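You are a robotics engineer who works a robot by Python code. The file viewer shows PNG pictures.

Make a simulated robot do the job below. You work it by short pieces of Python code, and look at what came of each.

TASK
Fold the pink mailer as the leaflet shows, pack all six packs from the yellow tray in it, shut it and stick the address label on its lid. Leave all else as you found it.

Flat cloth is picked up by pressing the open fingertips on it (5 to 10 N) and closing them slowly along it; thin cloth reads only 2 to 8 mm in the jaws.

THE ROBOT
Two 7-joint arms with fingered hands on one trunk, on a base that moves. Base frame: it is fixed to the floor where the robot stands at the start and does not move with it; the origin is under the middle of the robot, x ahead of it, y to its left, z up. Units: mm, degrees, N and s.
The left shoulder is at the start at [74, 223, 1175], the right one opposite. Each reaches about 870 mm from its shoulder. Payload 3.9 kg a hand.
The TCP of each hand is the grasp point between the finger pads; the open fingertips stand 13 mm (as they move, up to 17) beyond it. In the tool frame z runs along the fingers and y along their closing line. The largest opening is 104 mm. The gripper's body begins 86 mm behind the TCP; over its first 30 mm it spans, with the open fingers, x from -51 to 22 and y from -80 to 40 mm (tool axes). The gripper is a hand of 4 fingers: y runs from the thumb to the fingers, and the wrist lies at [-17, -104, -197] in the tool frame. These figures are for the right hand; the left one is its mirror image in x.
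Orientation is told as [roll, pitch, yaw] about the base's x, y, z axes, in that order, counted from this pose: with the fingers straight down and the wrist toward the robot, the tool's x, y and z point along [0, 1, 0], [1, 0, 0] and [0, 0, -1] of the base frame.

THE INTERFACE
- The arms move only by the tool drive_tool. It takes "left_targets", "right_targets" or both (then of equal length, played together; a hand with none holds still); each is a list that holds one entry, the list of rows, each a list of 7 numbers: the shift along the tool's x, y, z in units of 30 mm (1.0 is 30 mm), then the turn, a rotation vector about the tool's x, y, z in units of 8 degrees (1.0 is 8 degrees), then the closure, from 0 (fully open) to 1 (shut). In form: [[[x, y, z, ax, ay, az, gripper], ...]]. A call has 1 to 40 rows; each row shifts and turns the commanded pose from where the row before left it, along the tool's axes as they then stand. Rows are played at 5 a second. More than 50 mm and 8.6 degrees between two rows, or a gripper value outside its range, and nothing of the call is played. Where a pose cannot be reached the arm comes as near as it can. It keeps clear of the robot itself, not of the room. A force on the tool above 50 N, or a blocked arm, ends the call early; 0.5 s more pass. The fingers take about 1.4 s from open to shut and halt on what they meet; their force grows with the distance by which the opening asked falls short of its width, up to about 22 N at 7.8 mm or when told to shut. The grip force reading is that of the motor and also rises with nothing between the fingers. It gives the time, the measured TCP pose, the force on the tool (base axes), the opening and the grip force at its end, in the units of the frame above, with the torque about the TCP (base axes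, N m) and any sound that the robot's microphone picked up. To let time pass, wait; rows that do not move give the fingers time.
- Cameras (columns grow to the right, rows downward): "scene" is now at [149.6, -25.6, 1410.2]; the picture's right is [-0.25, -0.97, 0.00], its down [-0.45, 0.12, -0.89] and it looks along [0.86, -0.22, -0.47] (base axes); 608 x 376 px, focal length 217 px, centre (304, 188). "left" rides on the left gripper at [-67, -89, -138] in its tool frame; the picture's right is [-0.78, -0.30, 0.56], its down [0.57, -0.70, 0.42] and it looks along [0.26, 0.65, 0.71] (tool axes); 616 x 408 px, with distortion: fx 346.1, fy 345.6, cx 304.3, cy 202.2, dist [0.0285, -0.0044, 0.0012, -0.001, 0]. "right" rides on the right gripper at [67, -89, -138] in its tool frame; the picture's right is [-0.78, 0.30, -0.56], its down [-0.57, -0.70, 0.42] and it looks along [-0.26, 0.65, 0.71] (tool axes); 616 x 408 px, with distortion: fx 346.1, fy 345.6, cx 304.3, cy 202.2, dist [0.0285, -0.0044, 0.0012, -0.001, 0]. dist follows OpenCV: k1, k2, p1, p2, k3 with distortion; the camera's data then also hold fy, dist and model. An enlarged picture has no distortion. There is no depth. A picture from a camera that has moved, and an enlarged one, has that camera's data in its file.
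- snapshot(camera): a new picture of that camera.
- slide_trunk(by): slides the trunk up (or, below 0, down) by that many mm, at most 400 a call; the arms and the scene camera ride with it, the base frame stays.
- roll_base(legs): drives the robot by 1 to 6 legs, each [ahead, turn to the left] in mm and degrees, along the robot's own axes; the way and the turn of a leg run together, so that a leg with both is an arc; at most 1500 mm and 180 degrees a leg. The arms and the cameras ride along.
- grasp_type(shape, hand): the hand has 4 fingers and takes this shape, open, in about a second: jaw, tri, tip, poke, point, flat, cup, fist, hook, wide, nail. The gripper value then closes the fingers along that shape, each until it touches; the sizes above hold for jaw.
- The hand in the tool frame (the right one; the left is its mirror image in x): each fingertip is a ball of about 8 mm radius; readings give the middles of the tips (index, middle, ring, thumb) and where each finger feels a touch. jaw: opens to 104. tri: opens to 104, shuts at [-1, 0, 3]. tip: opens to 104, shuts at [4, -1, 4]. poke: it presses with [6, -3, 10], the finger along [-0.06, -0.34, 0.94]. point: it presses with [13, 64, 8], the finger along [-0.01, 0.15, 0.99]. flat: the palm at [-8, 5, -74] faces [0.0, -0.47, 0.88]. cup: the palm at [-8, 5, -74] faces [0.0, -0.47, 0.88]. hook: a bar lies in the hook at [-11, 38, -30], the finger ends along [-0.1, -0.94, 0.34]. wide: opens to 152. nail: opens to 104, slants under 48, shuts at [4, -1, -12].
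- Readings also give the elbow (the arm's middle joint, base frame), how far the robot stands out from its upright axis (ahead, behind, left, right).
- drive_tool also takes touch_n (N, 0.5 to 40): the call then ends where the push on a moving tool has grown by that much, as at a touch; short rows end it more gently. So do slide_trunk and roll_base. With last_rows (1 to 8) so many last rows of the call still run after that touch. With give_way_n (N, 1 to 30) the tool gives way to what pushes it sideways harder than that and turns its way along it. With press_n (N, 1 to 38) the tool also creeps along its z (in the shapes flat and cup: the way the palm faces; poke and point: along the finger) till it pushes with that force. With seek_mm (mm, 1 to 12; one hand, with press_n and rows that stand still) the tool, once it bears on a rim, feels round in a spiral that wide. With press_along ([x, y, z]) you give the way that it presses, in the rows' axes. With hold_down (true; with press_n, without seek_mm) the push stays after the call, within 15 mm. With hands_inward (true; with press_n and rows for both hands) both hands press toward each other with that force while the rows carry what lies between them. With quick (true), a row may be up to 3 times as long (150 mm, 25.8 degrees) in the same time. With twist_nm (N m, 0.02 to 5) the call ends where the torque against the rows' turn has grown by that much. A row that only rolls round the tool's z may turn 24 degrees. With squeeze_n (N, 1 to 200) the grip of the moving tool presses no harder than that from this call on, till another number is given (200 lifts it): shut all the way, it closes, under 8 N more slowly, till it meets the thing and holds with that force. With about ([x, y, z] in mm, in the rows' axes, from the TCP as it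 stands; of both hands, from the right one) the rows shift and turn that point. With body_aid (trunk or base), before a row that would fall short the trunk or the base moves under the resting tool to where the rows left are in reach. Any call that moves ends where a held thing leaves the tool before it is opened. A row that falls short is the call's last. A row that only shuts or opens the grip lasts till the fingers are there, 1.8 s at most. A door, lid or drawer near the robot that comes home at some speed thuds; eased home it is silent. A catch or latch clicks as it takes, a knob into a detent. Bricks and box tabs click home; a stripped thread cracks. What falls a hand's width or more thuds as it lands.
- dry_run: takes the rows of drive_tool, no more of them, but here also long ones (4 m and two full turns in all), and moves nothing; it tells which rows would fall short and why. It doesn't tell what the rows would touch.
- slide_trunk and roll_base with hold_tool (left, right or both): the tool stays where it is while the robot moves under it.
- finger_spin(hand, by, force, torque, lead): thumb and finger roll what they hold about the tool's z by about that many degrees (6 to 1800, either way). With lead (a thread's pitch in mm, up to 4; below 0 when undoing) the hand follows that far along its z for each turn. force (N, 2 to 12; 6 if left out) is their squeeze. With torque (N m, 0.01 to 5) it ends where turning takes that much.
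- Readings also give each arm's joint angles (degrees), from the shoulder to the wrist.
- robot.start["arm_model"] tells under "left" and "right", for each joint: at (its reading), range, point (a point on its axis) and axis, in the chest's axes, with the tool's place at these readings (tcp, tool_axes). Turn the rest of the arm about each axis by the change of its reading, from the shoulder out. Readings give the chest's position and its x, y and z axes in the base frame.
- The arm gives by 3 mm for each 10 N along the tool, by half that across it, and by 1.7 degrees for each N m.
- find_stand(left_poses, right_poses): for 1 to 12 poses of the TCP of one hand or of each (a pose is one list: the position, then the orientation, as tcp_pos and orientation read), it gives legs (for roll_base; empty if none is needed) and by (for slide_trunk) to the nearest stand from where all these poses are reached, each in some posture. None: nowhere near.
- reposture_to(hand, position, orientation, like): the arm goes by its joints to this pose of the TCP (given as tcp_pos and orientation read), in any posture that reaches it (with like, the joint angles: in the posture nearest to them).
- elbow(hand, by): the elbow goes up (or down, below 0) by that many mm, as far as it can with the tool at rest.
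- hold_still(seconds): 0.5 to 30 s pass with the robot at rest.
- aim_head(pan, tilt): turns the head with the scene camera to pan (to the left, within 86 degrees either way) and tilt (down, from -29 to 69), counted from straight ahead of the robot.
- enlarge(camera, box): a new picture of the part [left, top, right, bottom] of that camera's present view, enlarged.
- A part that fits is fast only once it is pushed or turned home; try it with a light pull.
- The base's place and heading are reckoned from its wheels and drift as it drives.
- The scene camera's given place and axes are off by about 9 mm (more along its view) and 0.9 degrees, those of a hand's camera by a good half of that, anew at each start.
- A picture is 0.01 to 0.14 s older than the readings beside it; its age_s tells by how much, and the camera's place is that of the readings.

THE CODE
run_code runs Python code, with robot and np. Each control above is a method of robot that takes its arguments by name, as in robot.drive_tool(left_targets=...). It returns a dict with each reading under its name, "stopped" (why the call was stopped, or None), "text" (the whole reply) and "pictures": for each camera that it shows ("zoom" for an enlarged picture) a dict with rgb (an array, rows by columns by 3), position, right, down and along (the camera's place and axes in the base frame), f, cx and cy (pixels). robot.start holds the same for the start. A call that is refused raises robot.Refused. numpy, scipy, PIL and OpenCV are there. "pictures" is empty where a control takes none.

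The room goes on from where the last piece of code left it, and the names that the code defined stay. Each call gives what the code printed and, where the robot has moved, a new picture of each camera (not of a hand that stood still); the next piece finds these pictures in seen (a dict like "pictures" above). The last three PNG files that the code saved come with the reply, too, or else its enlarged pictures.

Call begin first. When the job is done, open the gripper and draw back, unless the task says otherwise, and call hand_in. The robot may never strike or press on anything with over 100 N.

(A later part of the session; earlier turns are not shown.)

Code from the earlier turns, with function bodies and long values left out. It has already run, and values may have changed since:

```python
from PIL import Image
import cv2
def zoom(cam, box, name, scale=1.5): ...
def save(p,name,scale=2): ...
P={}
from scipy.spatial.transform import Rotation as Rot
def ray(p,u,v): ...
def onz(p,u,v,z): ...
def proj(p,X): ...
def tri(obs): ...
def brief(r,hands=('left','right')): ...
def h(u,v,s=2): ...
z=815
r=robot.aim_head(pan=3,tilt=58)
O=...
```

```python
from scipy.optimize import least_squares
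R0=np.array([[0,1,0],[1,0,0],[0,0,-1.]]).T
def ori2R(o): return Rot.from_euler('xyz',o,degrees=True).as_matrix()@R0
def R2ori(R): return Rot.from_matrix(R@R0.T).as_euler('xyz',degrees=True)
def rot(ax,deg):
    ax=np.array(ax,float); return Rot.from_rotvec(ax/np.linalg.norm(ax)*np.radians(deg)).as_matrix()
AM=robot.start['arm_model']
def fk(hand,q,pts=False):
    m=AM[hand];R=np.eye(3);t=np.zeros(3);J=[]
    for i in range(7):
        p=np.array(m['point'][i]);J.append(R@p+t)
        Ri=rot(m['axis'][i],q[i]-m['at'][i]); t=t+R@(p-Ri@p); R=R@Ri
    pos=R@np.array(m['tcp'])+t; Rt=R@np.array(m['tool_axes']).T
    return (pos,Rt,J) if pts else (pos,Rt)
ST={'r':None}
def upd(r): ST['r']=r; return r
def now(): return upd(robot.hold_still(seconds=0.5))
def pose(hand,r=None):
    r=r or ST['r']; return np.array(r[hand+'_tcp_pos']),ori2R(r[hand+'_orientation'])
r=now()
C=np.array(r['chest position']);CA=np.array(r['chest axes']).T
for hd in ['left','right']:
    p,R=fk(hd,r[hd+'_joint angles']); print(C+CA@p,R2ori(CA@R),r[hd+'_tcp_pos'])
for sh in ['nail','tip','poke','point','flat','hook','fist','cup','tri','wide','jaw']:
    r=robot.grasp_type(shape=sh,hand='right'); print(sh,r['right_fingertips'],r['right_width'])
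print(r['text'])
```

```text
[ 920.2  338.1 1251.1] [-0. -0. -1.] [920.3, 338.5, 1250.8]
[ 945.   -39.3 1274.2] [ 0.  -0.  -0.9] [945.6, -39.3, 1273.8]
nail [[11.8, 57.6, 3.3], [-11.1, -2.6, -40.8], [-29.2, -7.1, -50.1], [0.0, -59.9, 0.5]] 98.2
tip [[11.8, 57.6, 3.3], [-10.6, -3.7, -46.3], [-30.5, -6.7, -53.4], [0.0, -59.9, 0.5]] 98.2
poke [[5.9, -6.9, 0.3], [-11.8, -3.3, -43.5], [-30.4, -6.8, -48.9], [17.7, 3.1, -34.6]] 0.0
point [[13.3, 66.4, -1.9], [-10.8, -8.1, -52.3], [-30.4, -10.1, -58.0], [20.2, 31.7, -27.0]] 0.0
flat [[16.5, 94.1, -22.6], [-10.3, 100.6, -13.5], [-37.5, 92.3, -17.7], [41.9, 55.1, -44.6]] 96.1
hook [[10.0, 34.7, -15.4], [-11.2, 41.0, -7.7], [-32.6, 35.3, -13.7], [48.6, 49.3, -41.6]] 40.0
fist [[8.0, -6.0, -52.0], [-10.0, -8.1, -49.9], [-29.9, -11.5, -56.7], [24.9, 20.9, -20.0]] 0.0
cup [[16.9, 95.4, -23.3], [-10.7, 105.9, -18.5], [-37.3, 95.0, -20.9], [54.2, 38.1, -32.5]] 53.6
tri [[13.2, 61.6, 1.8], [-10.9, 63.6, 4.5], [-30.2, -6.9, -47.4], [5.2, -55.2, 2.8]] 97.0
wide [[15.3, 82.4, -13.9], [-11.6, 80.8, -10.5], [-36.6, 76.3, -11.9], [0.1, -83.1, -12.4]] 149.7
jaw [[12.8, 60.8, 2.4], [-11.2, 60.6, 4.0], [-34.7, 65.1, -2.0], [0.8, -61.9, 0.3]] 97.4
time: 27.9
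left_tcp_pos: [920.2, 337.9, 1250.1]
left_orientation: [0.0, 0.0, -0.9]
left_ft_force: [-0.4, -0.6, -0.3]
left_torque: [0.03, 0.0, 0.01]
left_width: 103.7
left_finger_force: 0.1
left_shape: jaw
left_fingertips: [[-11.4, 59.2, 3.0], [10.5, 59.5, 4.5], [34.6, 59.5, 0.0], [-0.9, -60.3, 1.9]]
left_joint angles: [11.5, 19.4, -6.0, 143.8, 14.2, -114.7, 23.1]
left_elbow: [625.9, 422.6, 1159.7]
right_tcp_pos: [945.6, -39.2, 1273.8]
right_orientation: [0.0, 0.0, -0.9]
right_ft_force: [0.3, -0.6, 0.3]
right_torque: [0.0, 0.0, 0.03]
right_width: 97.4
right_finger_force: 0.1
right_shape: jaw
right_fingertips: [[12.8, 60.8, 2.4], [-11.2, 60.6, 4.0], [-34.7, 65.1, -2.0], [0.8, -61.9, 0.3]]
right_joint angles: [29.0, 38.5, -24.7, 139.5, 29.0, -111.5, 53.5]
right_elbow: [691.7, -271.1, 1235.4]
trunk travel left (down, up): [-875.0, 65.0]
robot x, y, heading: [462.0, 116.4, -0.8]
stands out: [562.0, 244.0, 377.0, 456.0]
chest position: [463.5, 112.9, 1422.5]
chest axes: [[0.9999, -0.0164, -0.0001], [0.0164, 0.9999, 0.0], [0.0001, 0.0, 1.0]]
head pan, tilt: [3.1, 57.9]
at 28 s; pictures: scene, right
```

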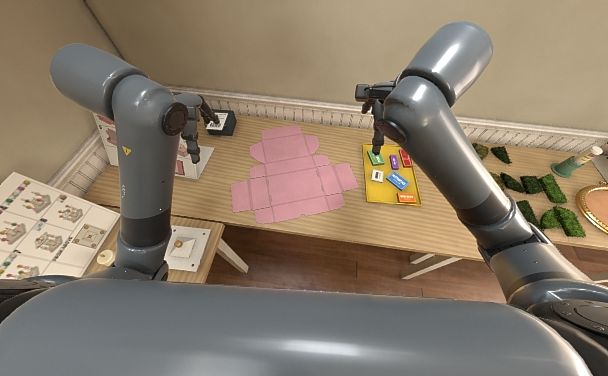

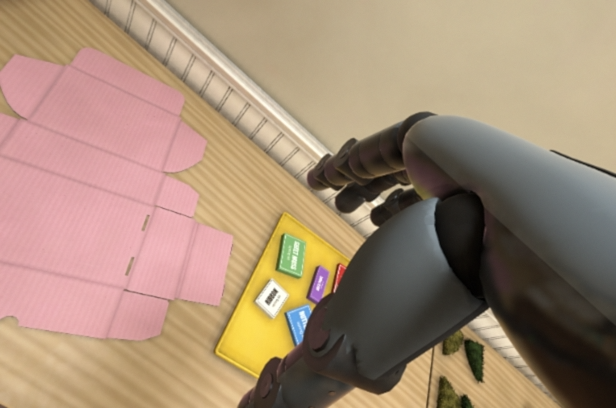

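```python
from scipy.spatial.transform import Slerp
GR={'left':0.0,'right':0.0}
def interp(a,b,n):
    (p0,Ra,g0),(p1,Rb,g1)=a,b
    rv=Rot.from_matrix(Ra.T@Rb).as_rotvec()
    return [(p0+(p1-p0)*k/n,Ra@Rot.from_rotvec(rv*k/n).as_matrix(),g0+(g1-g0)*k/n) for k in range(1,n+1)]
def nrows(a,b,mm,deg):
    ang=np.degrees(np.linalg.norm(Rot.from_matrix(a[1].T@b[1]).as_rotvec()))
    return max(1,int(np.ceil(np.linalg.norm(b[0]-a[0])/mm-1e-6)),int(np.ceil(ang/deg-1e-6)))
def torows(a,ws):
    p,R=a[0],a[1];out=[]
    for q,Q,g in ws:
        out.append([float(v) for v in list(R.T@(q-p)/30)+list(np.degrees(Rot.from_matrix(R.T@Q).as_rotvec())/8)+[min(1,max(0,g))]]);p,R=q,Q
    return out
def asR(o):
    o=np.array(o,float); return o if o.shape==(3,3) else ori2R(o)
def cur(hd):
    p,R=pose(hd); return (p,R,GR[hd])
def norm_wp(prev,w):
    p=prev[0] if w[0] is None else np.array(w[0],float)
    R=prev[1] if (len(w)<2 or w[1] is None) else asR(w[1])
    g=prev[2] if (len(w)<3 or w[2] is None) else w[2]
    return (p,R,g)
def plan(L=None,R=None,mm=30,deg=8):
    T={k:v for k,v in (('left',L),('right',R)) if v is not None}
    T={k:(v if isinstance(v,list) else [v]) for k,v in T.items()}
    st={k:cur(k) for k in T}; prev=dict(st); W={k:[] for k in T}
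    for i in range(max(len(v) for v in T.values())):
        nx={k:(norm_wp(prev[k],T[k][i]) if i<len(T[k]) else prev[k]) for k in T}
        n=max(nrows(prev[k],nx[k],mm,deg) for k in T)
        for k in T: W[k]+=interp(prev[k],nx[k],n)
        prev=nx
    return st,W
def go(L=None,R=None,mm=30,deg=8,pad=0,quiet=False,**kw):
    st,W=plan(L,R,mm,deg)
    for k in W: W[k]+=[W[k][-1]]*pad
    rows={k:torows(st[k],W[k]) for k in W}; N=len(next(iter(rows.values())))
    for i in range(0,N,40):
        r=upd(robot.drive_tool(**{k+'_targets':[v[i:i+40]] for k,v in rows.items()},**kw))
        for k in W: GR[k]=W[k][min(N,i+40)-1][2]
        if r['stopped']: break
    if not quiet: brief(r,tuple(W))
    for k in W:
        p,Q=pose(k); e=np.linalg.norm(p-W[k][-1][0]); ea=np.degrees(np.linalg.norm(Rot.from_matrix(Q.T@W[k][-1][1]).as_rotvec()))
        if (e>3 or ea>1.5) and not r['stopped']: print('  off',k,p-W[k][-1][0],round(ea,1))
    return r
def dry(L=None,R=None):
    T={k:v for k,v in (('left',L),('right',R)) if v is not None}
    st,W=plan(L,R,1e4,170)
    r=robot.dry_run(**{k+'_targets':[torows(st[k],W[k])] for k in W}); print(r['text']); return r
def shape(hd,s):
    GR[hd]=0.0; return upd(robot.grasp_type(shape=s,hand=hd))
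r=upd(robot.roll_base(legs=[[110,0],[0,-5.6]])); brief(r); print(r['robot x, y, heading'])
dry(L=([1000,260,1100],[0,0,-70]),R=([980,-20,1100],[0,0,60]))
```

```text
L [1052.7  290.9 1250.1] [ 0.1  0.2 -6.5] F [ 0.6  0.4 -0.6] w 103.7 ff 0.1 elb [ 766.5  406.6 1159.7]
R [1039.1  -87.9 1272.4] [ 0.2  0.  -6.5] F [-0.7 -0.8 -0.8] w 103.9 ff 0.0 elb [ 763.3 -291.4 1234.7]
[571.1, 111.8, -6.5]
every row is in reach
left fingertips at the last pose, as now bent (base frame): [[1006.0, 202.0, 1098.0], [1028.0, 209.0, 1097.0], [1051.0, 217.0, 1101.0], [977.0, 318.0, 1099.0]]
right fingertips at the last pose, as now bent (base frame): [[997.0, 38.0, 1097.0], [1018.0, 27.0, 1096.0], [1038.0, 15.0, 1101.0], [948.0, -71.0, 1100.0]]
at 30 s; pictures: scene, right, left
```

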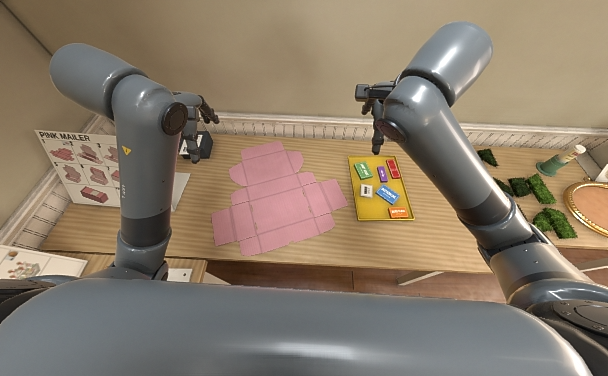

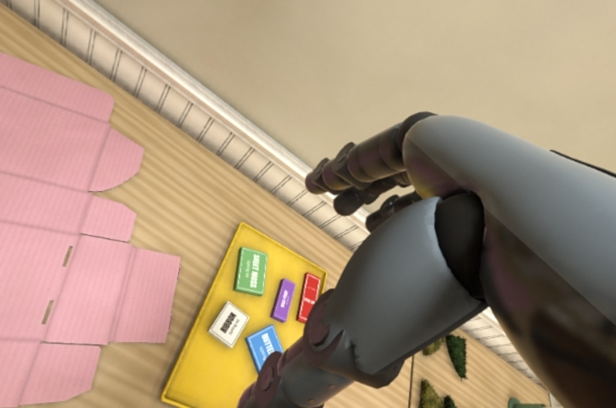

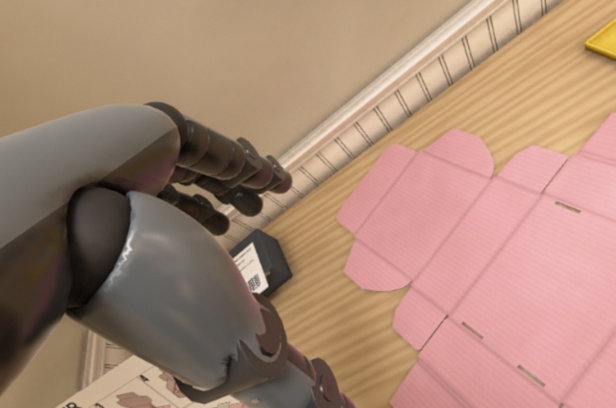

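```python
CAL=[]  # calibration views
def grab(cams=('scene','left','right')):
    out={}
    for c in cams:
        p=robot.snapshot(camera=c)['pictures'][c]; p['cam']=c; out[c]=p
    return out
V=[grab()]
r=upd(robot.slide_trunk(by=-70))
go(L=([1020,240,1130],[0,0,-80]),R=([1000,-20,1130],[0,0,75]))
shape('right','nail'); shape('left','point')
go(R=(None,None,0.7),pad=3)
print(ST['r']['right_fingertips'],ST['r']['left_fingertips'])
V.append(grab())
for hd in ('right','left'):
    uv=proj(V[-1]['scene'],pose(hd)[0])[0]
    zoom('scene',[int(uv[0]-70),int(uv[1]-70),int(uv[0]+70),int(uv[1]+17)],hd+'.png',2)
```

```text
L [1020.4  240.  1131.6] [  0.3   0.  -80. ] F [-0.4  0.3  0.2] w 103.7 ff 0.1 elb [ 765.7  493.2 1134.6]
R [1000.2  -19.5 1130.8] [ 0.   0.1 75.3] F [1.4 0.3 0.7] w 103.9 ff 0.1 elb [ 735.4 -301.6 1155.9]
R [ 999.9  -19.6 1131.1] [-0.1  0.1 75.1] F [-0.2  0.4  0.2] w 32.3 ff 0.1 elb [ 731.5 -299.3 1157. ]
[[8.8, 22.9, -12.0], [-10.8, -2.2, -46.2], [-30.2, -7.0, -54.2], [0.7, -24.3, -13.0]] [[-12.5, 63.3, 0.0], [11.1, -7.1, -55.2], [29.8, -9.2, -60.3], [-19.3, 30.0, -26.9]]
at 39 s; pictures: scene, right, left, right.png, left.png
```

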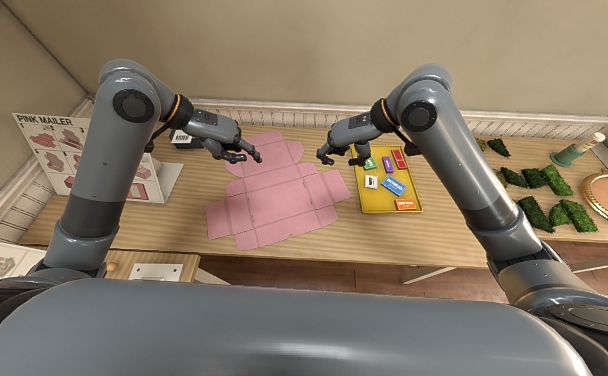

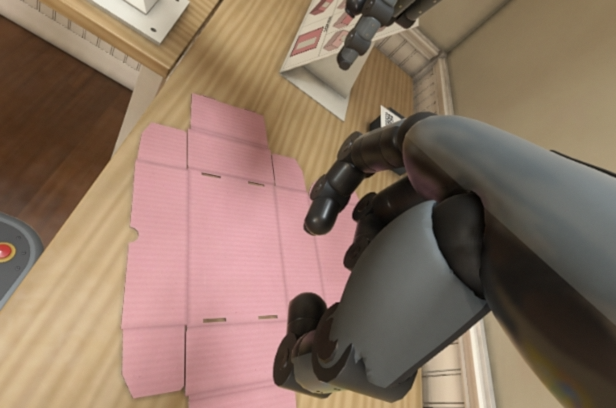

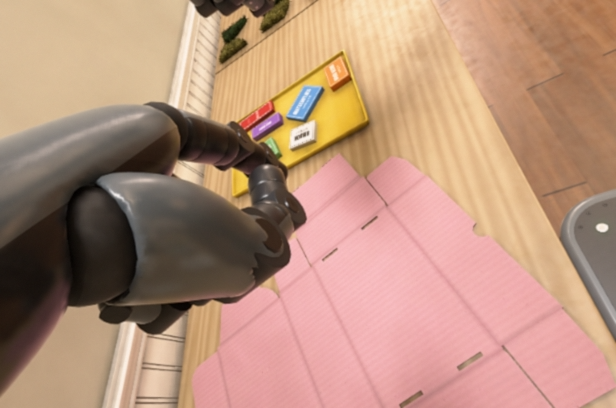

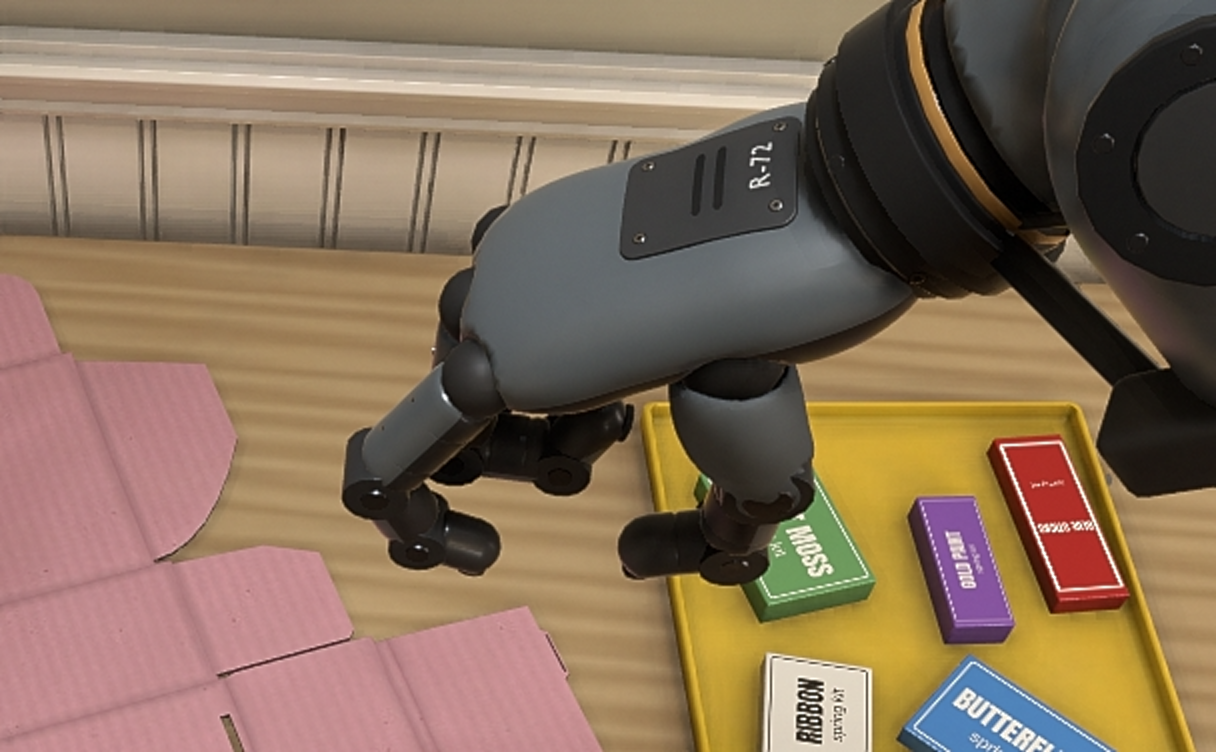

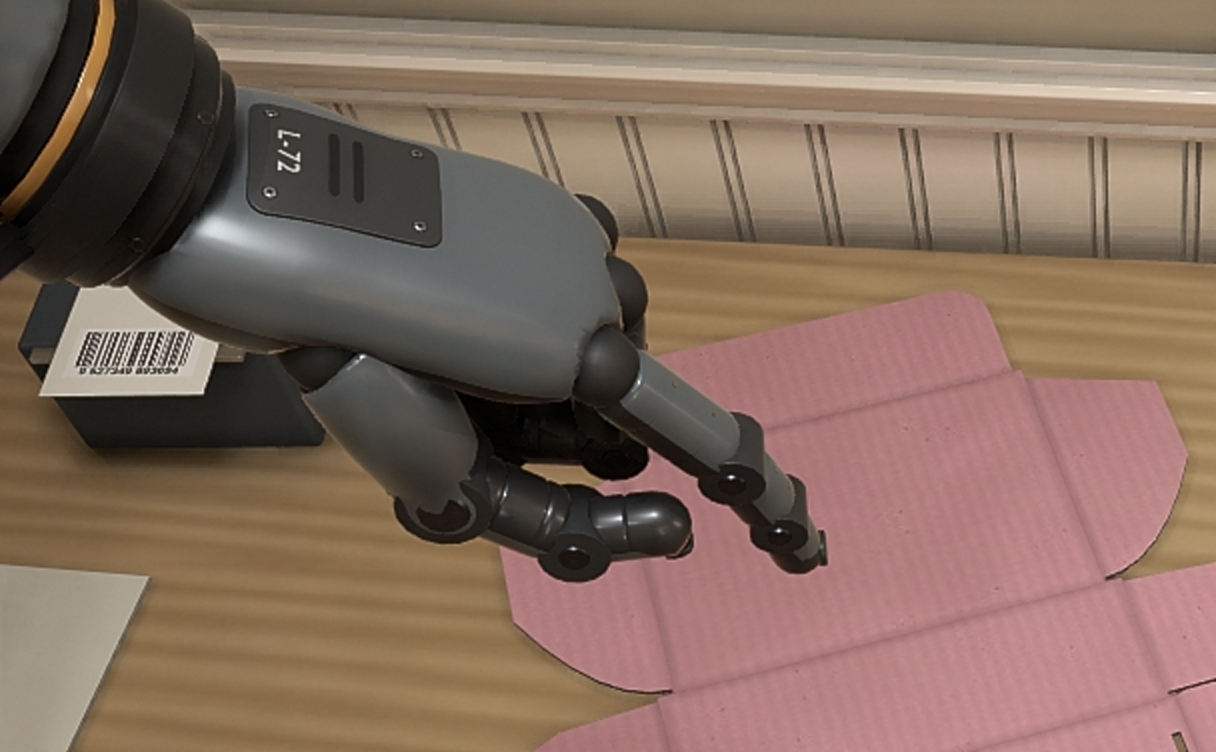

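```python
def grab(cams=('scene','left','right')):
    out={}
    for c in cams:
        r=robot.snapshot(camera=c); p=r['pictures'][c]; p['cam']=c; out[c]=p
    return out
shape('left','nail')
go(L=(None,None,0.7))
views=[]
def addv(cams):
    g=grab(cams)
    for c in cams: views.append(g[c])
addv(('scene','left','right'))
go(L=([1100,330,1100],[0,0,-50]),R=([1120,-90,1080],[0,0,50])); addv(('left','right'))
go(L=([1120,330,1150],[-20,10,-10]),R=([1130,-60,1150],[20,10,10])); addv(('left','right'))
go(L=([1000,330,1040],[-10,0,-20]),R=([1020,-60,1030],[10,0,20])); addv(('left','right'))
go(L=([1080,340,1060],[10,10,-80]),R=([1130,-60,1050],[-10,10,95])); addv(('left','right'))
for pan,tilt in [(25,45),(-20,65),(3,58)]:
    robot.aim_head(pan=pan,tilt=tilt); addv(('scene',))
def mosaic(ims,cols,name):
    ims=[cv2.copyMakeBorder(i,0,408-i.shape[0],0,616-i.shape[1],cv2.BORDER_CONSTANT) for i in ims]
    while len(ims)%cols: ims.append(np.zeros_like(ims[0]))
    Image.fromarray(np.vstack([np.hstack(ims[i:i+cols]) for i in range(0,len(ims),cols)])).save(name)
mosaic([v['rgb'] for v in views[3:11]],2,'a.png')
```

```text
L [1020.4  240.3 1131.2] [  0.2  -0.1 -79.7] F [-0.8 -0.8 -0.1] w 32.5 ff 0.0 elb [ 761.9  491.7 1132.1]
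L [1100.9  328.9 1100.7] [  0.   -0.1 -50.4] F [-0.5 -0.1  0.1] w 31.7 ff 0.0 elb [ 743.8  499.4 1132.5]
R [1117.7  -89.9 1079.6] [ 0.3 -0.2 49.9] F [ 0.1  0.5 -0.4] w 32.3 ff 0.0 elb [ 750.6 -292.8 1159.6]
L [1118.2  330.9 1149.2] [-20.1  10.2 -10.1] F [ 0.7  0.8 -0.4] w 31.7 ff 0.0 elb [ 783.   479.  1134.3]
R [1133.1  -61.4 1149. ] [19.6 10.3  9.9] F [ 1.   0.2 -0.3] w 32.3 ff 0.1 elb [ 793.6 -262.  1164.8]
  off right [ 3.1 -1.4 -1. ] 0.5
L [1002.   330.8 1041.2] [ -9.7   0.  -19.7] F [-0.5  0.4  0.2] w 31.7 ff 0.0 elb [ 598.3  479.7 1114.6]
R [1020.7  -59.6 1030.2] [10.1 -0.4 20.2] F [0.  0.7 0. ] w 32.3 ff 0.0 elb [ 634.1 -285.6 1115.5]
L [1080.3  336.9 1056.5] [  9.9  10.  -80.1] F [ 0.3 -0.3  0. ] w 31.7 ff 0.0 elb [ 742.7  536.5 1168.1]
R [1127.2  -59.1 1050. ] [-9.9 10.1 94.9] F [ 0.1  0.5 -0.2] w 32.3 ff 0.2 elb [ 808.1 -289.2 1202.7]
  off left [ 0.3 -3.1 -3.5] 0.1
at 55 s; pictures: scene, right, left, a.png
```

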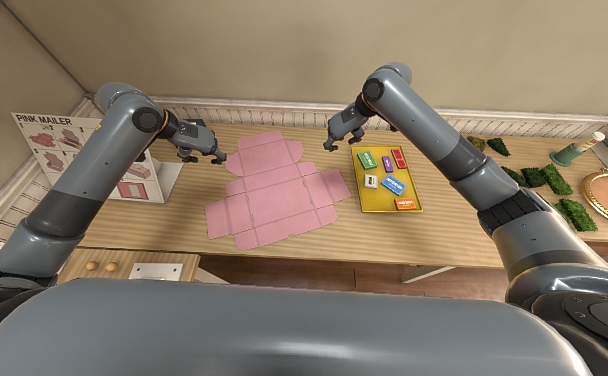

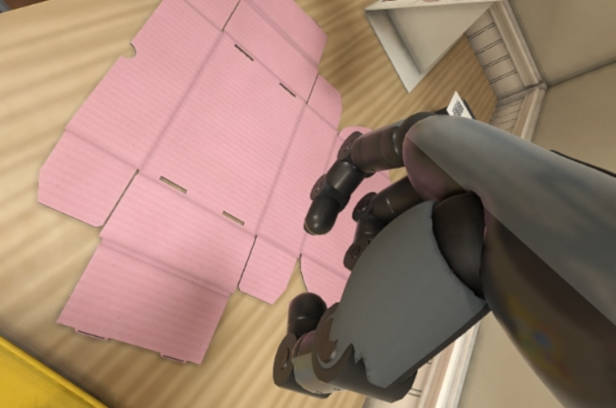

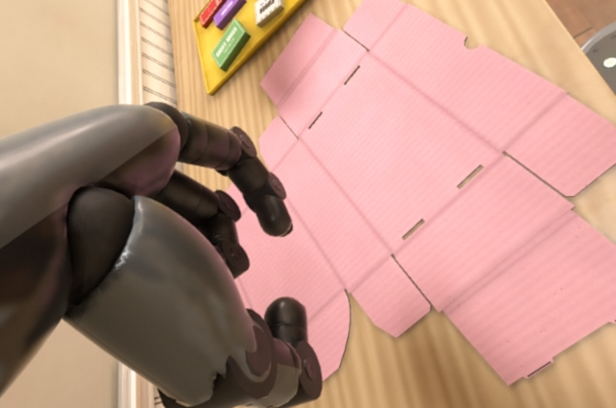

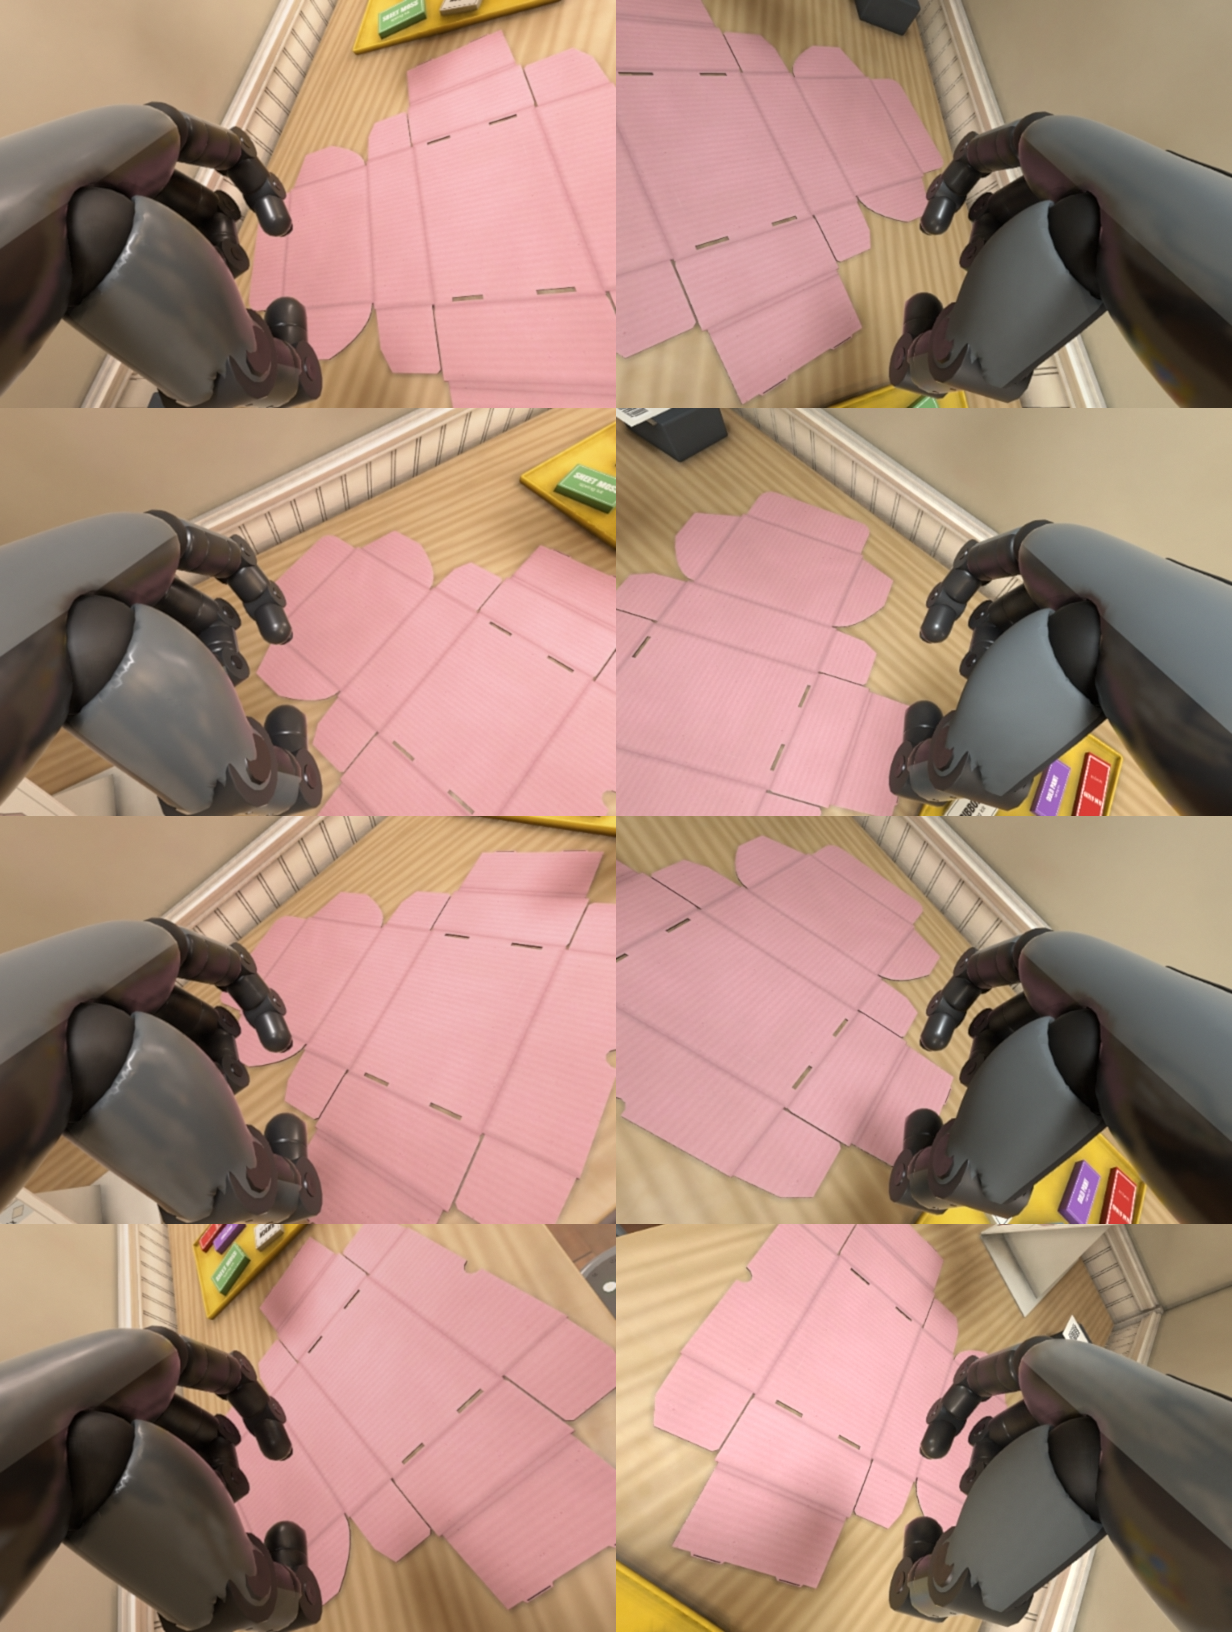

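```python
obs={1:dict(Rn=(369,223),Rf=(330,254),Ln=(470,361),Lf=(412,399)),
2:dict(Ln=(211,175),Lf=(256,183),Rn=(215,320),Rf=(268,317)),
3:dict(Rf=(438,140),Rn=(502,120),Lf=(467,298),Ln=(556,290)),
4:dict(Ln=(20,74),Lf=(97,74),Rn=(96,243),Rf=(168,221)),
5:dict(Rf=(500,220),Rn=(560,255),Lf=(403,342),Ln=(460,393)),
6:dict(Lf=(25,238),Rf=(188,288),Rn=(162,349)),
7:dict(Rf=(457,120),Rn=(527,129),Lf=(376,263),Ln=(446,294)),
8:dict(Lf=(62,109),Rf=(224,211),Rn=(186,261)),
9:dict(Rn=(352,75),Rf=(315,120),Ln=(470,176),Lf=(413,229)),
10:dict(Ln=(244,52),Lf=(287,90),Rn=(173,184),Rf=(233,218))}
def refine_slot(p,u,v,w=24):
    im=p['rgb'].astype(float); b=im[:,:,2]
    x0,y0=max(0,int(u)-w),max(0,int(v)-w); sub=b[y0:int(v)+w+1,x0:int(u)+w+1]
    med=np.median(sub); m=(sub<med*0.82).astype(np.uint8)
    n,lab,stt,cen=cv2.connectedComponentsWithStats(m)
    best=min(range(1,n),key=lambda i:np.hypot(cen[i][0]+x0-u,cen[i][1]+y0-v)+(100 if stt[i][4]<8 else 0))
    return cen[best][0]+x0,cen[best][1]+y0
OB=[]
for i,o in obs.items():
    for k,(u,v) in o.items():
        a=refine_slot(views[i],u,v)
        if np.hypot(a[0]-u,a[1]-v)>2.5: print('big',i,k,a,(u,v)); a=(u,v)
        OB.append((i,k,a))
def corr(p,c):
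    q=dict(p); M=np.stack([p['right'],p['down'],p['along']],1)
    q['position']=np.array(p['position'])+M@c[:3]; M2=M@Rot.from_rotvec(np.radians(c[3:6])).as_matrix()
    q['right'],q['down'],q['along']=M2[:,0],M2[:,1],M2[:,2]; return q
keys=['Ln','Lf','Rn','Rf']
X0={k:tri([(views[i],*a) for i,kk,a in OB if kk==k])[0] for k in keys}; print(X0)
def res(x):
    cc={'left':x[:6],'right':x[6:12]}; out=[]
    for i,k,a in OB:
        j=keys.index(k); X=np.r_[x[13+2*j:15+2*j],x[12]]
        out+=list((proj(corr(views[i],cc[views[i]['cam']]),X)[0]-a)/0.6)
    return np.r_[out,x[:3]/4,x[3:6]/0.4,x[6:9]/4,x[9:12]/0.4]
x0=np.r_[np.zeros(12),820,np.concatenate([X0[k][:2] for k in keys])]
sol=least_squares(res,x0); x=sol.x
np.set_printoptions(precision=2)
print(x, np.sqrt(np.mean(sol.fun[:-12]**2))*0.6); print(np.sqrt(np.diag(np.linalg.inv(sol.jac.T@sol.jac))))
np.set_printoptions(precision=1)
```

```text
big 5 Ln (np.float64(466.55555555555554), np.float64(398.8412698412698)) (460, 393)
{'Ln': array([1009.3,  248.7,  802. ]), 'Lf': array([1088.1,  271.8,  802.6]), 'Rn': array([1069. ,   30.6,  806.7]), 'Rf': array([1148.1,   52.9,  806.3])}
[   3.59    2.08    8.75    0.26    0.38    0.04    0.67   -0.78   -0.24   -0.12    0.41    0.05  804.   1010.34  247.72 1088.75  269.46 1069.46   30.55
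 1148.26   52.28] 0.5103522278382563
[1.46 1.35 1.15 0.15 0.16 0.1  1.39 1.39 1.21 0.15 0.15 0.1  0.85 0.44 0.41 0.41 0.39 0.41 0.38 0.4  0.38]
at 55 s; pictures: none, as the robot has not moved
```

```python
CC={'left':x[:6].copy(),'right':x[6:12].copy(),'scene':np.zeros(6)}
SL={k:np.r_[x[13+2*j:15+2*j],804.] for j,k in enumerate(keys)}
cen=np.mean(list(SL.values()),0); ax=(SL['Lf']+SL['Rf']-SL['Ln']-SL['Rn']); ay=SL['Ln']+SL['Lf']-SL['Rn']-SL['Rf']
print(cen,np.degrees(np.arctan2(ax[1],ax[0])),np.degrees(np.arctan2(ay[1],ay[0]))-90,np.linalg.norm(ax)/2,np.linalg.norm(ay)/2)
BX={'c':cen.copy(),'yaw':np.degrees(np.arctan2(ay[1],ay[0]))-90}
def Rz(a): return rot([0,0,1],a)
def B(x,y,z=0): return BX['c']+Rz(BX['yaw'])@np.array([x,y,z],float)
def Bi(X): return Rz(-BX['yaw'])@(np.array(X)-BX['c'])
def cal(p,cam=None): return corr(p,CC[cam or p['cam']])
def top(p,xr,yr,z=0,s=2,grid=50):
    xs=np.arange(xr[1],xr[0],-1/s); ys=np.arange(yr[1],yr[0],-1/s)
    YY,XX=np.meshgrid(ys,xs); pts=np.stack([XX.ravel(),YY.ravel(),np.full(XX.size,z)],1)@Rz(BX['yaw']).T+BX['c']
    uv=projf(p,pts).reshape(XX.shape+(2,)).astype(np.float32)
    im=cv2.remap(p['rgb'],uv[...,0],uv[...,1],cv2.INTER_CUBIC)
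    if grid:
        for gx in range(int(np.ceil(xr[0]/grid))*grid,xr[1],grid):
            v=int(round((xr[1]-gx)*s)); cv2.putText(im,str(gx),(0,v-2),0,0.45,(0,0,255),1)
            for gy in range(int(np.ceil(yr[0]/grid))*grid,yr[1],grid):
                u=int(round((yr[1]-gy)*s)); cv2.drawMarker(im,(u,v),(0,0,255),0,7,1); cv2.putText(im,str(gy),(u-10,12),0,0.45,(0,0,255),1)
    return im
def projf(p,X):
    X=np.atleast_2d(np.array(X,float))-np.array(p['position'])
    zc=np.maximum(X@p['along'],1e-3); a=X@p['right']/zc; b=X@p['down']/zc
    if p.get('dist') is not None:
        k1,k2,p1,p2,_=p['dist']; r2=np.minimum(a*a+b*b,3); f=1+k1*r2+k2*r2*r2
        a,b=a*f+2*p1*a*b+p2*(r2+2*a*a), b*f+p1*(r2+2*b*b)+2*p2*a*b
    return np.stack([a*p['f']+p['cx'],b*p.get('fy',p['f'])+p['cy']],1)
zs=[]
for pan,tilt in [(25,45),(-20,65),(3,58)]:
    robot.aim_head(pan=pan,tilt=tilt); g=grab(('scene',))['scene']; uv=proj(g,B(50,0))[0]
    p=robot.enlarge(camera='scene',box=[int(uv[0]-100),int(uv[1]-62),int(uv[0]+100),int(uv[1]+62)])['pictures']['zoom']; p['cam']='scene'; zs.append(p)
mosaic([p['rgb'] for p in zs],2,'c.png')
Image.fromarray(top(cal(views[10]),(-160,200),(-300,300))).save('a.png')
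Image.fromarray(top(cal(views[6]),(-20,370),(-300,300))).save('b.png')
```

```text
[1079.2  150.   804. ] 15.457973774805572 15.276129768268945 81.55500366199466 225.12997638824444
at 59 s; pictures: scene, c.png, a.png, b.png
```

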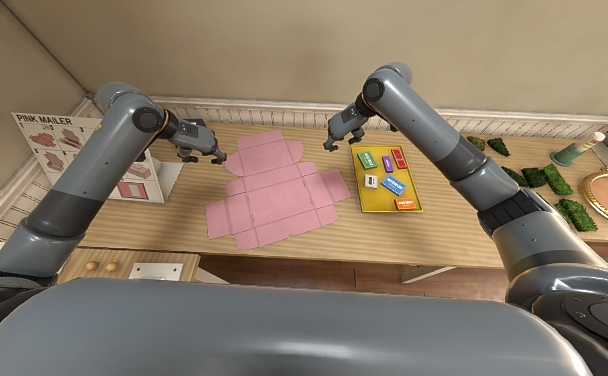

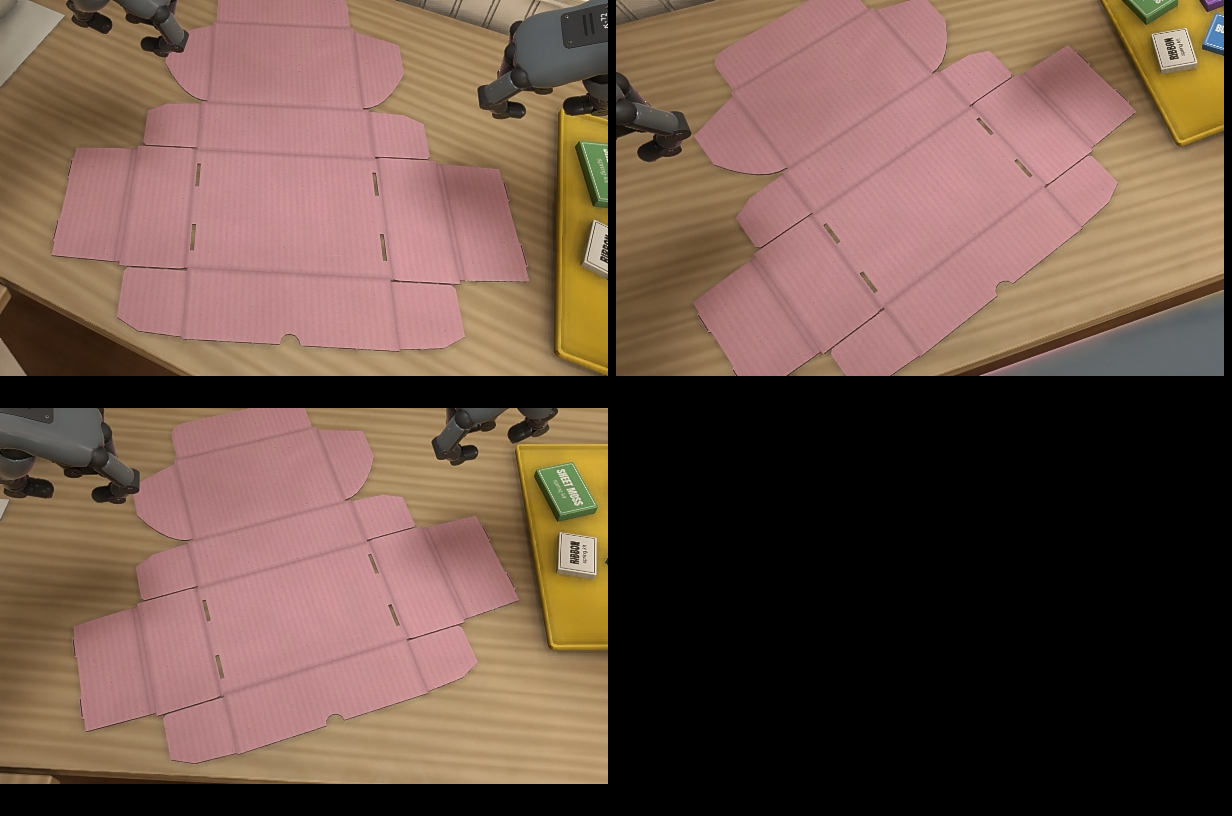

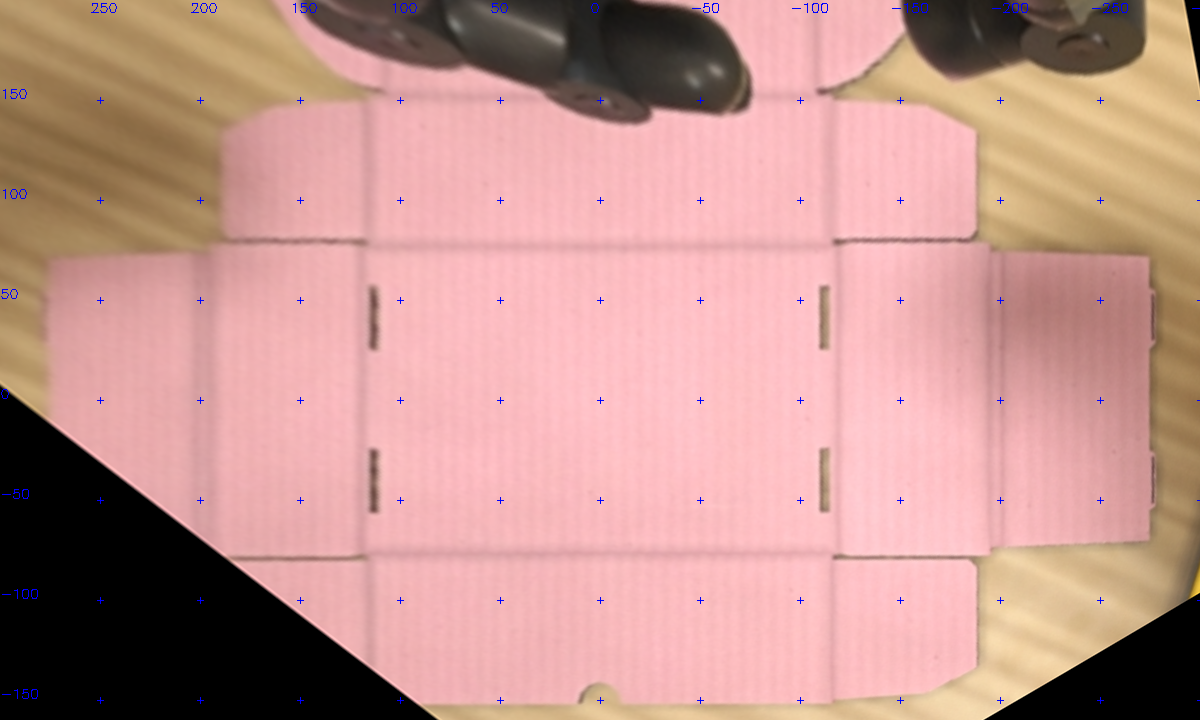

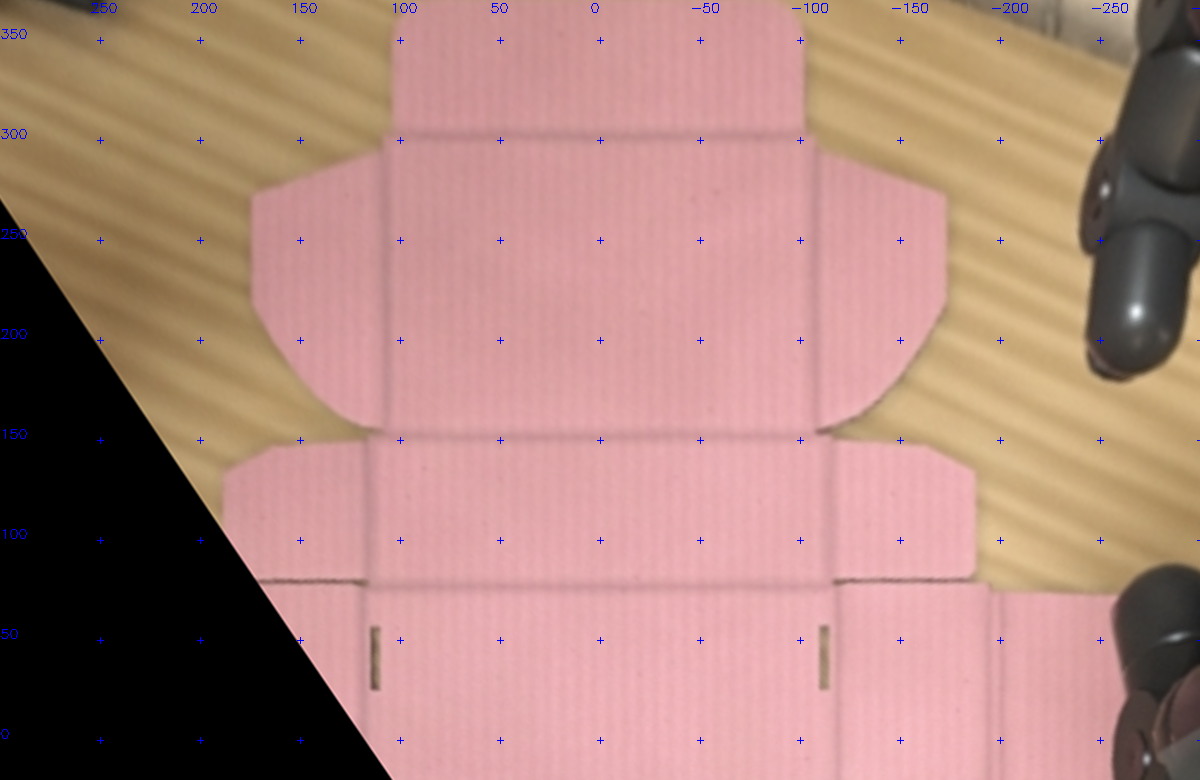

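```python
pts={'Lf':(41,112.5),'Ln':(-41,112.5),'Rf':(41,-112.5),'Rn':(-41,-112.5),'sLn':(-71,275),'sLf':(71,275),'sRn':(-71,-275),'sRf':(71,-275),'notch':(-141.5,0),'wR':(272,-174),'kR':(154.5,-108),'kL':(154.5,108)}
so=[(0,dict(Lf=(198,174),Ln=(193,237),Rf=(375.5,184),Rn=(383,247),sLn=(52,255),sLf=(76,148),sRn=(528,280),sRf=(500,169),notch=(290,334),wR=(400,45))),
(1,dict(Lf=(832-616,233),Ln=(868.5-616,282),Rf=(985-616,126),Rn=(1023-616,167.5),sLf=(693-616,302),sRn=(1135-616,112),sRf=(1069-616,45))),
(2,dict(Lf=(206,610-408),Ln=(219,666-408),Rf=(374,563.5-408),Rn=(393.5,614.5-408),sLn=(86,731-408),sLf=(73,627-408),sRn=(518,600-408),sRf=(476,516-408),wR=(366,431-408),notch=(334,714-408)))]
def res(c):
    out=[]
    for i,o in so:
        q=corr(zs[i],c)
        for k,uv in o.items(): out+=list((projf(q,B(*pts[k]))[0]-uv)/0.8)
    return np.r_[out,c[:3]/8,c[3:]/0.7]
sol=least_squares(res,np.zeros(6)); CC['scene']=sol.x; print(np.round(sol.x,2),np.sqrt(np.mean(sol.fun[:-6]**2))*.8)
shape('right','point')
def tips(hd,r=None):
    r=r or ST['r']; p,R=pose(hd,r); return np.array(r[hd+'_fingertips'])@R.T+p
def at(X,o,tp):  # TCP so that tool point tp sits at X
    R=asR(o); return np.array(X,float)-R@np.array(tp,float)
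o=[0,0,30]
tp=np.array(ST['r']['right_fingertips'][0])
go(R=(at([950,0,850],o,tp),o,0))
r=go(R=(pose('right')[0]-[0,0,50],),mm=3,touch_n=2); print(tips('right')); print(r['text'])
```

```text
[ 10.9  10.1 -13.6  -0.7   0.7  -0.5] 1.1038882407243826
R [897.2 -44.8 847.5] [ 0.  -0.2 30.2] F [-0.7  0.2  0.3] w 0.0 ff 0.0 elb [ 497.8 -233.3 1116.8]
R [898.  -46.9 805.9] [ 0.1 -0.3 30.1] F [ 0.1 -0.6  1. ] w 0.0 ff 0.1 elb [ 501.  -223.2 1107. ]
STOPPED stopped in row 17 (right hand): the force on the tool changed by as much as was asked; the commanded pose now lies on the row's line, as far along as the tool got
  > right_touch: [[13.1, 63.4, 6.5], -, -, -]
[[946.1  -4.1 806.5]
 [897.2 -60.3 862.1]
 [904.3 -77.8 868.1]
 [914.5 -15.7 832.8]]
time: 67.0
left_tcp_pos: [1079.9, 337.8, 1057.1]
left_orientation: [9.9, 10.0, -80.1]
left_ft_force: [-0.6, 0.0, 0.3]
left_torque: [0.01, -0.01, 0.01]
left_width: 31.7
left_finger_force: 0.0
left_shape: nail
left_fingertips: [[-9.2, 22.6, -12.0], [11.3, -3.7, -46.0], [30.2, -7.2, -53.7], [-0.2, -25.4, -14.7]]
left_joint angles: [4.1, 50.4, -4.0, 124.5, 67.8, -85.7, -43.9]
left_elbow: [738.9, 538.6, 1170.4]
right_tcp_pos: [898.0, -46.9, 805.9]
right_orientation: [0.1, -0.3, 30.1]
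right_ft_force: [0.1, -0.6, 1.0]
right_torque: [0.05, -0.04, -0.03]
right_width: 0.0
right_finger_force: 0.1
right_shape: point
right_fingertips: [[12.9, 63.1, -0.2], [-11.1, -7.1, -56.3], [-29.8, -9.7, -62.3], [18.8, 30.1, -26.7]]
right_touch: [[13.1, 63.4, 6.5], -, -, -]
right_joint angles: [-23.7, 29.0, -37.8, 113.7, 7.3, -40.1, 1.1]
right_elbow: [501.0, -223.2, 1107.0]
right joints allow a turn about the tool's z of: [30.0, -280.0]
trunk travel left (down, up): [-805.0, 135.0]
robot x, y, heading: [571.0, 111.8, -6.6]
stands out: [525.0, 244.0, 524.0, 416.0]
chest position: [573.0, 111.7, 1351.2]
chest axes: [[0.9934, -0.1144, -0.0003], [0.1144, 0.9934, -0.0001], [0.0003, 0.0001, 1.0]]
head pan, tilt: [3.1, 58.0]
stopped in row 17 (right hand): the force on the tool changed by as much as was asked; the commanded pose now lies on the row's line, as far along as the tool got
at 67 s; pictures: scene, right
```

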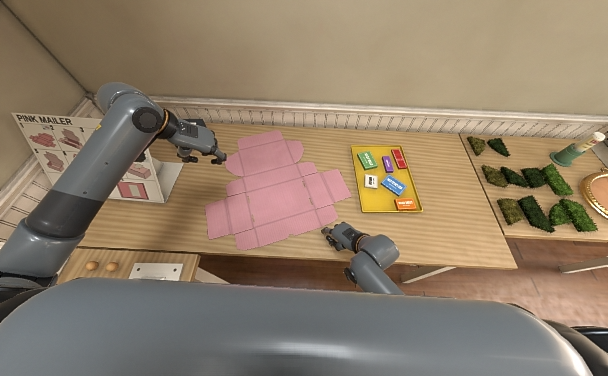

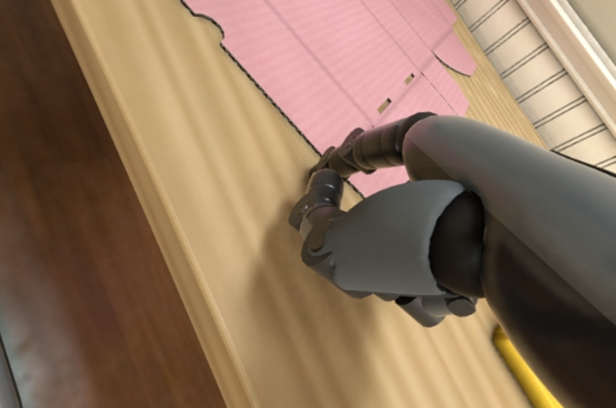

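```python
go(R=(pose('right')[0]+[0,0,150],))
def res(x):
    cc={'left':x[:6],'right':x[6:12]}; out=[]
    for i,k,a in OB:
        j=keys.index(k); X=np.r_[x[13+2*j:15+2*j],x[12]]
        out+=list((proj(corr(views[i],cc[views[i]['cam']]),X)[0]-a)/0.6)
    return np.r_[out,x[:3]/4,x[3:6]/0.4,x[6:9]/4,x[9:12]/0.4,(x[12]-801.3)/0.3]
sol=least_squares(res,x); x=sol.x; print(np.round(x,2),np.sqrt(np.mean(sol.fun[:-13]**2))*.6)
CC['left']=x[:6].copy();CC['right']=x[6:12].copy()
SL={k:np.r_[x[13+2*j:15+2*j],802.] for j,k in enumerate(keys)}
BX['c']=np.mean(list(SL.values()),0); ay=SL['Ln']+SL['Lf']-SL['Rn']-SL['Rf']; print(BX,np.linalg.norm(ay)/2)
def res(c):
    out=[]
    for i,o in so:
        q=corr(zs[i],c)
        for k,uv in o.items(): out+=list((projf(q,B(*pts[k]))[0]-uv)/0.8)
    return np.r_[out,c[:3]/8,c[3:]/0.7]
sol=least_squares(res,np.zeros(6)); CC['scene']=sol.x; print(np.round(sol.x,2),np.sqrt(np.mean(sol.fun[:-6]**2))*.8)
g=grab(('scene',))['scene']; s=cal(g)
def SB(p,u,v,z=800): return onz(p,u,v,z)
print('table edge',SB(s,200,254),SB(s,515,267),'back',SB(s,300,127),SB(s,458,133))
print('left table corner',SB(s,199,255),'tray',[SB(s,*uv,812) for uv in [(351,146),(402,147),(423,211),(361,212)]])
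print('leaflet foot',SB(s,182,164),SB(s,166,204))
INIT={'scene':s}
zoom('scene',[335,135,445,220],'a.png',2)
```

```text
R [896.2 -46.  957.2] [ 0.  -0.2 30.1] F [0.3 1.5 1. ] w 0.0 ff 0.1 elb [ 495.4 -253.1 1123.6]
[   5.7    2.1   10.8    0.2    0.2    0.1   -1.1   -0.3    2.    -0.1    0.5   -0.   801.6 1010.9  247.4 1089.1  269.2 1070.    30.7 1148.7   52.4] 0.5296602653208127
{'c': array([1079.7,  149.9,  802. ]), 'yaw': np.float64(15.276129768268945)} 224.6923748077024
[ 10.9  10.2 -12.3  -0.7   0.7  -0.5] 1.0169362011454424
table edge [891.4 418.7 800. ] [ 788.6 -631.5  800. ] back [1479.    51.4  800. ] [1404.4 -707.7  800. ]
left table corner [888.2 421.4 800. ] tray [array([1335.5, -171. ,  812. ]), array([1318.7, -400.7,  812. ]), array([1001.9, -385.7,  812. ]), array([1010.4, -151.7,  812. ])]
leaflet foot [1279.1  565.2  800. ] [1088.9  581.8  800. ]
at 68 s; pictures: scene, right, a.png
```

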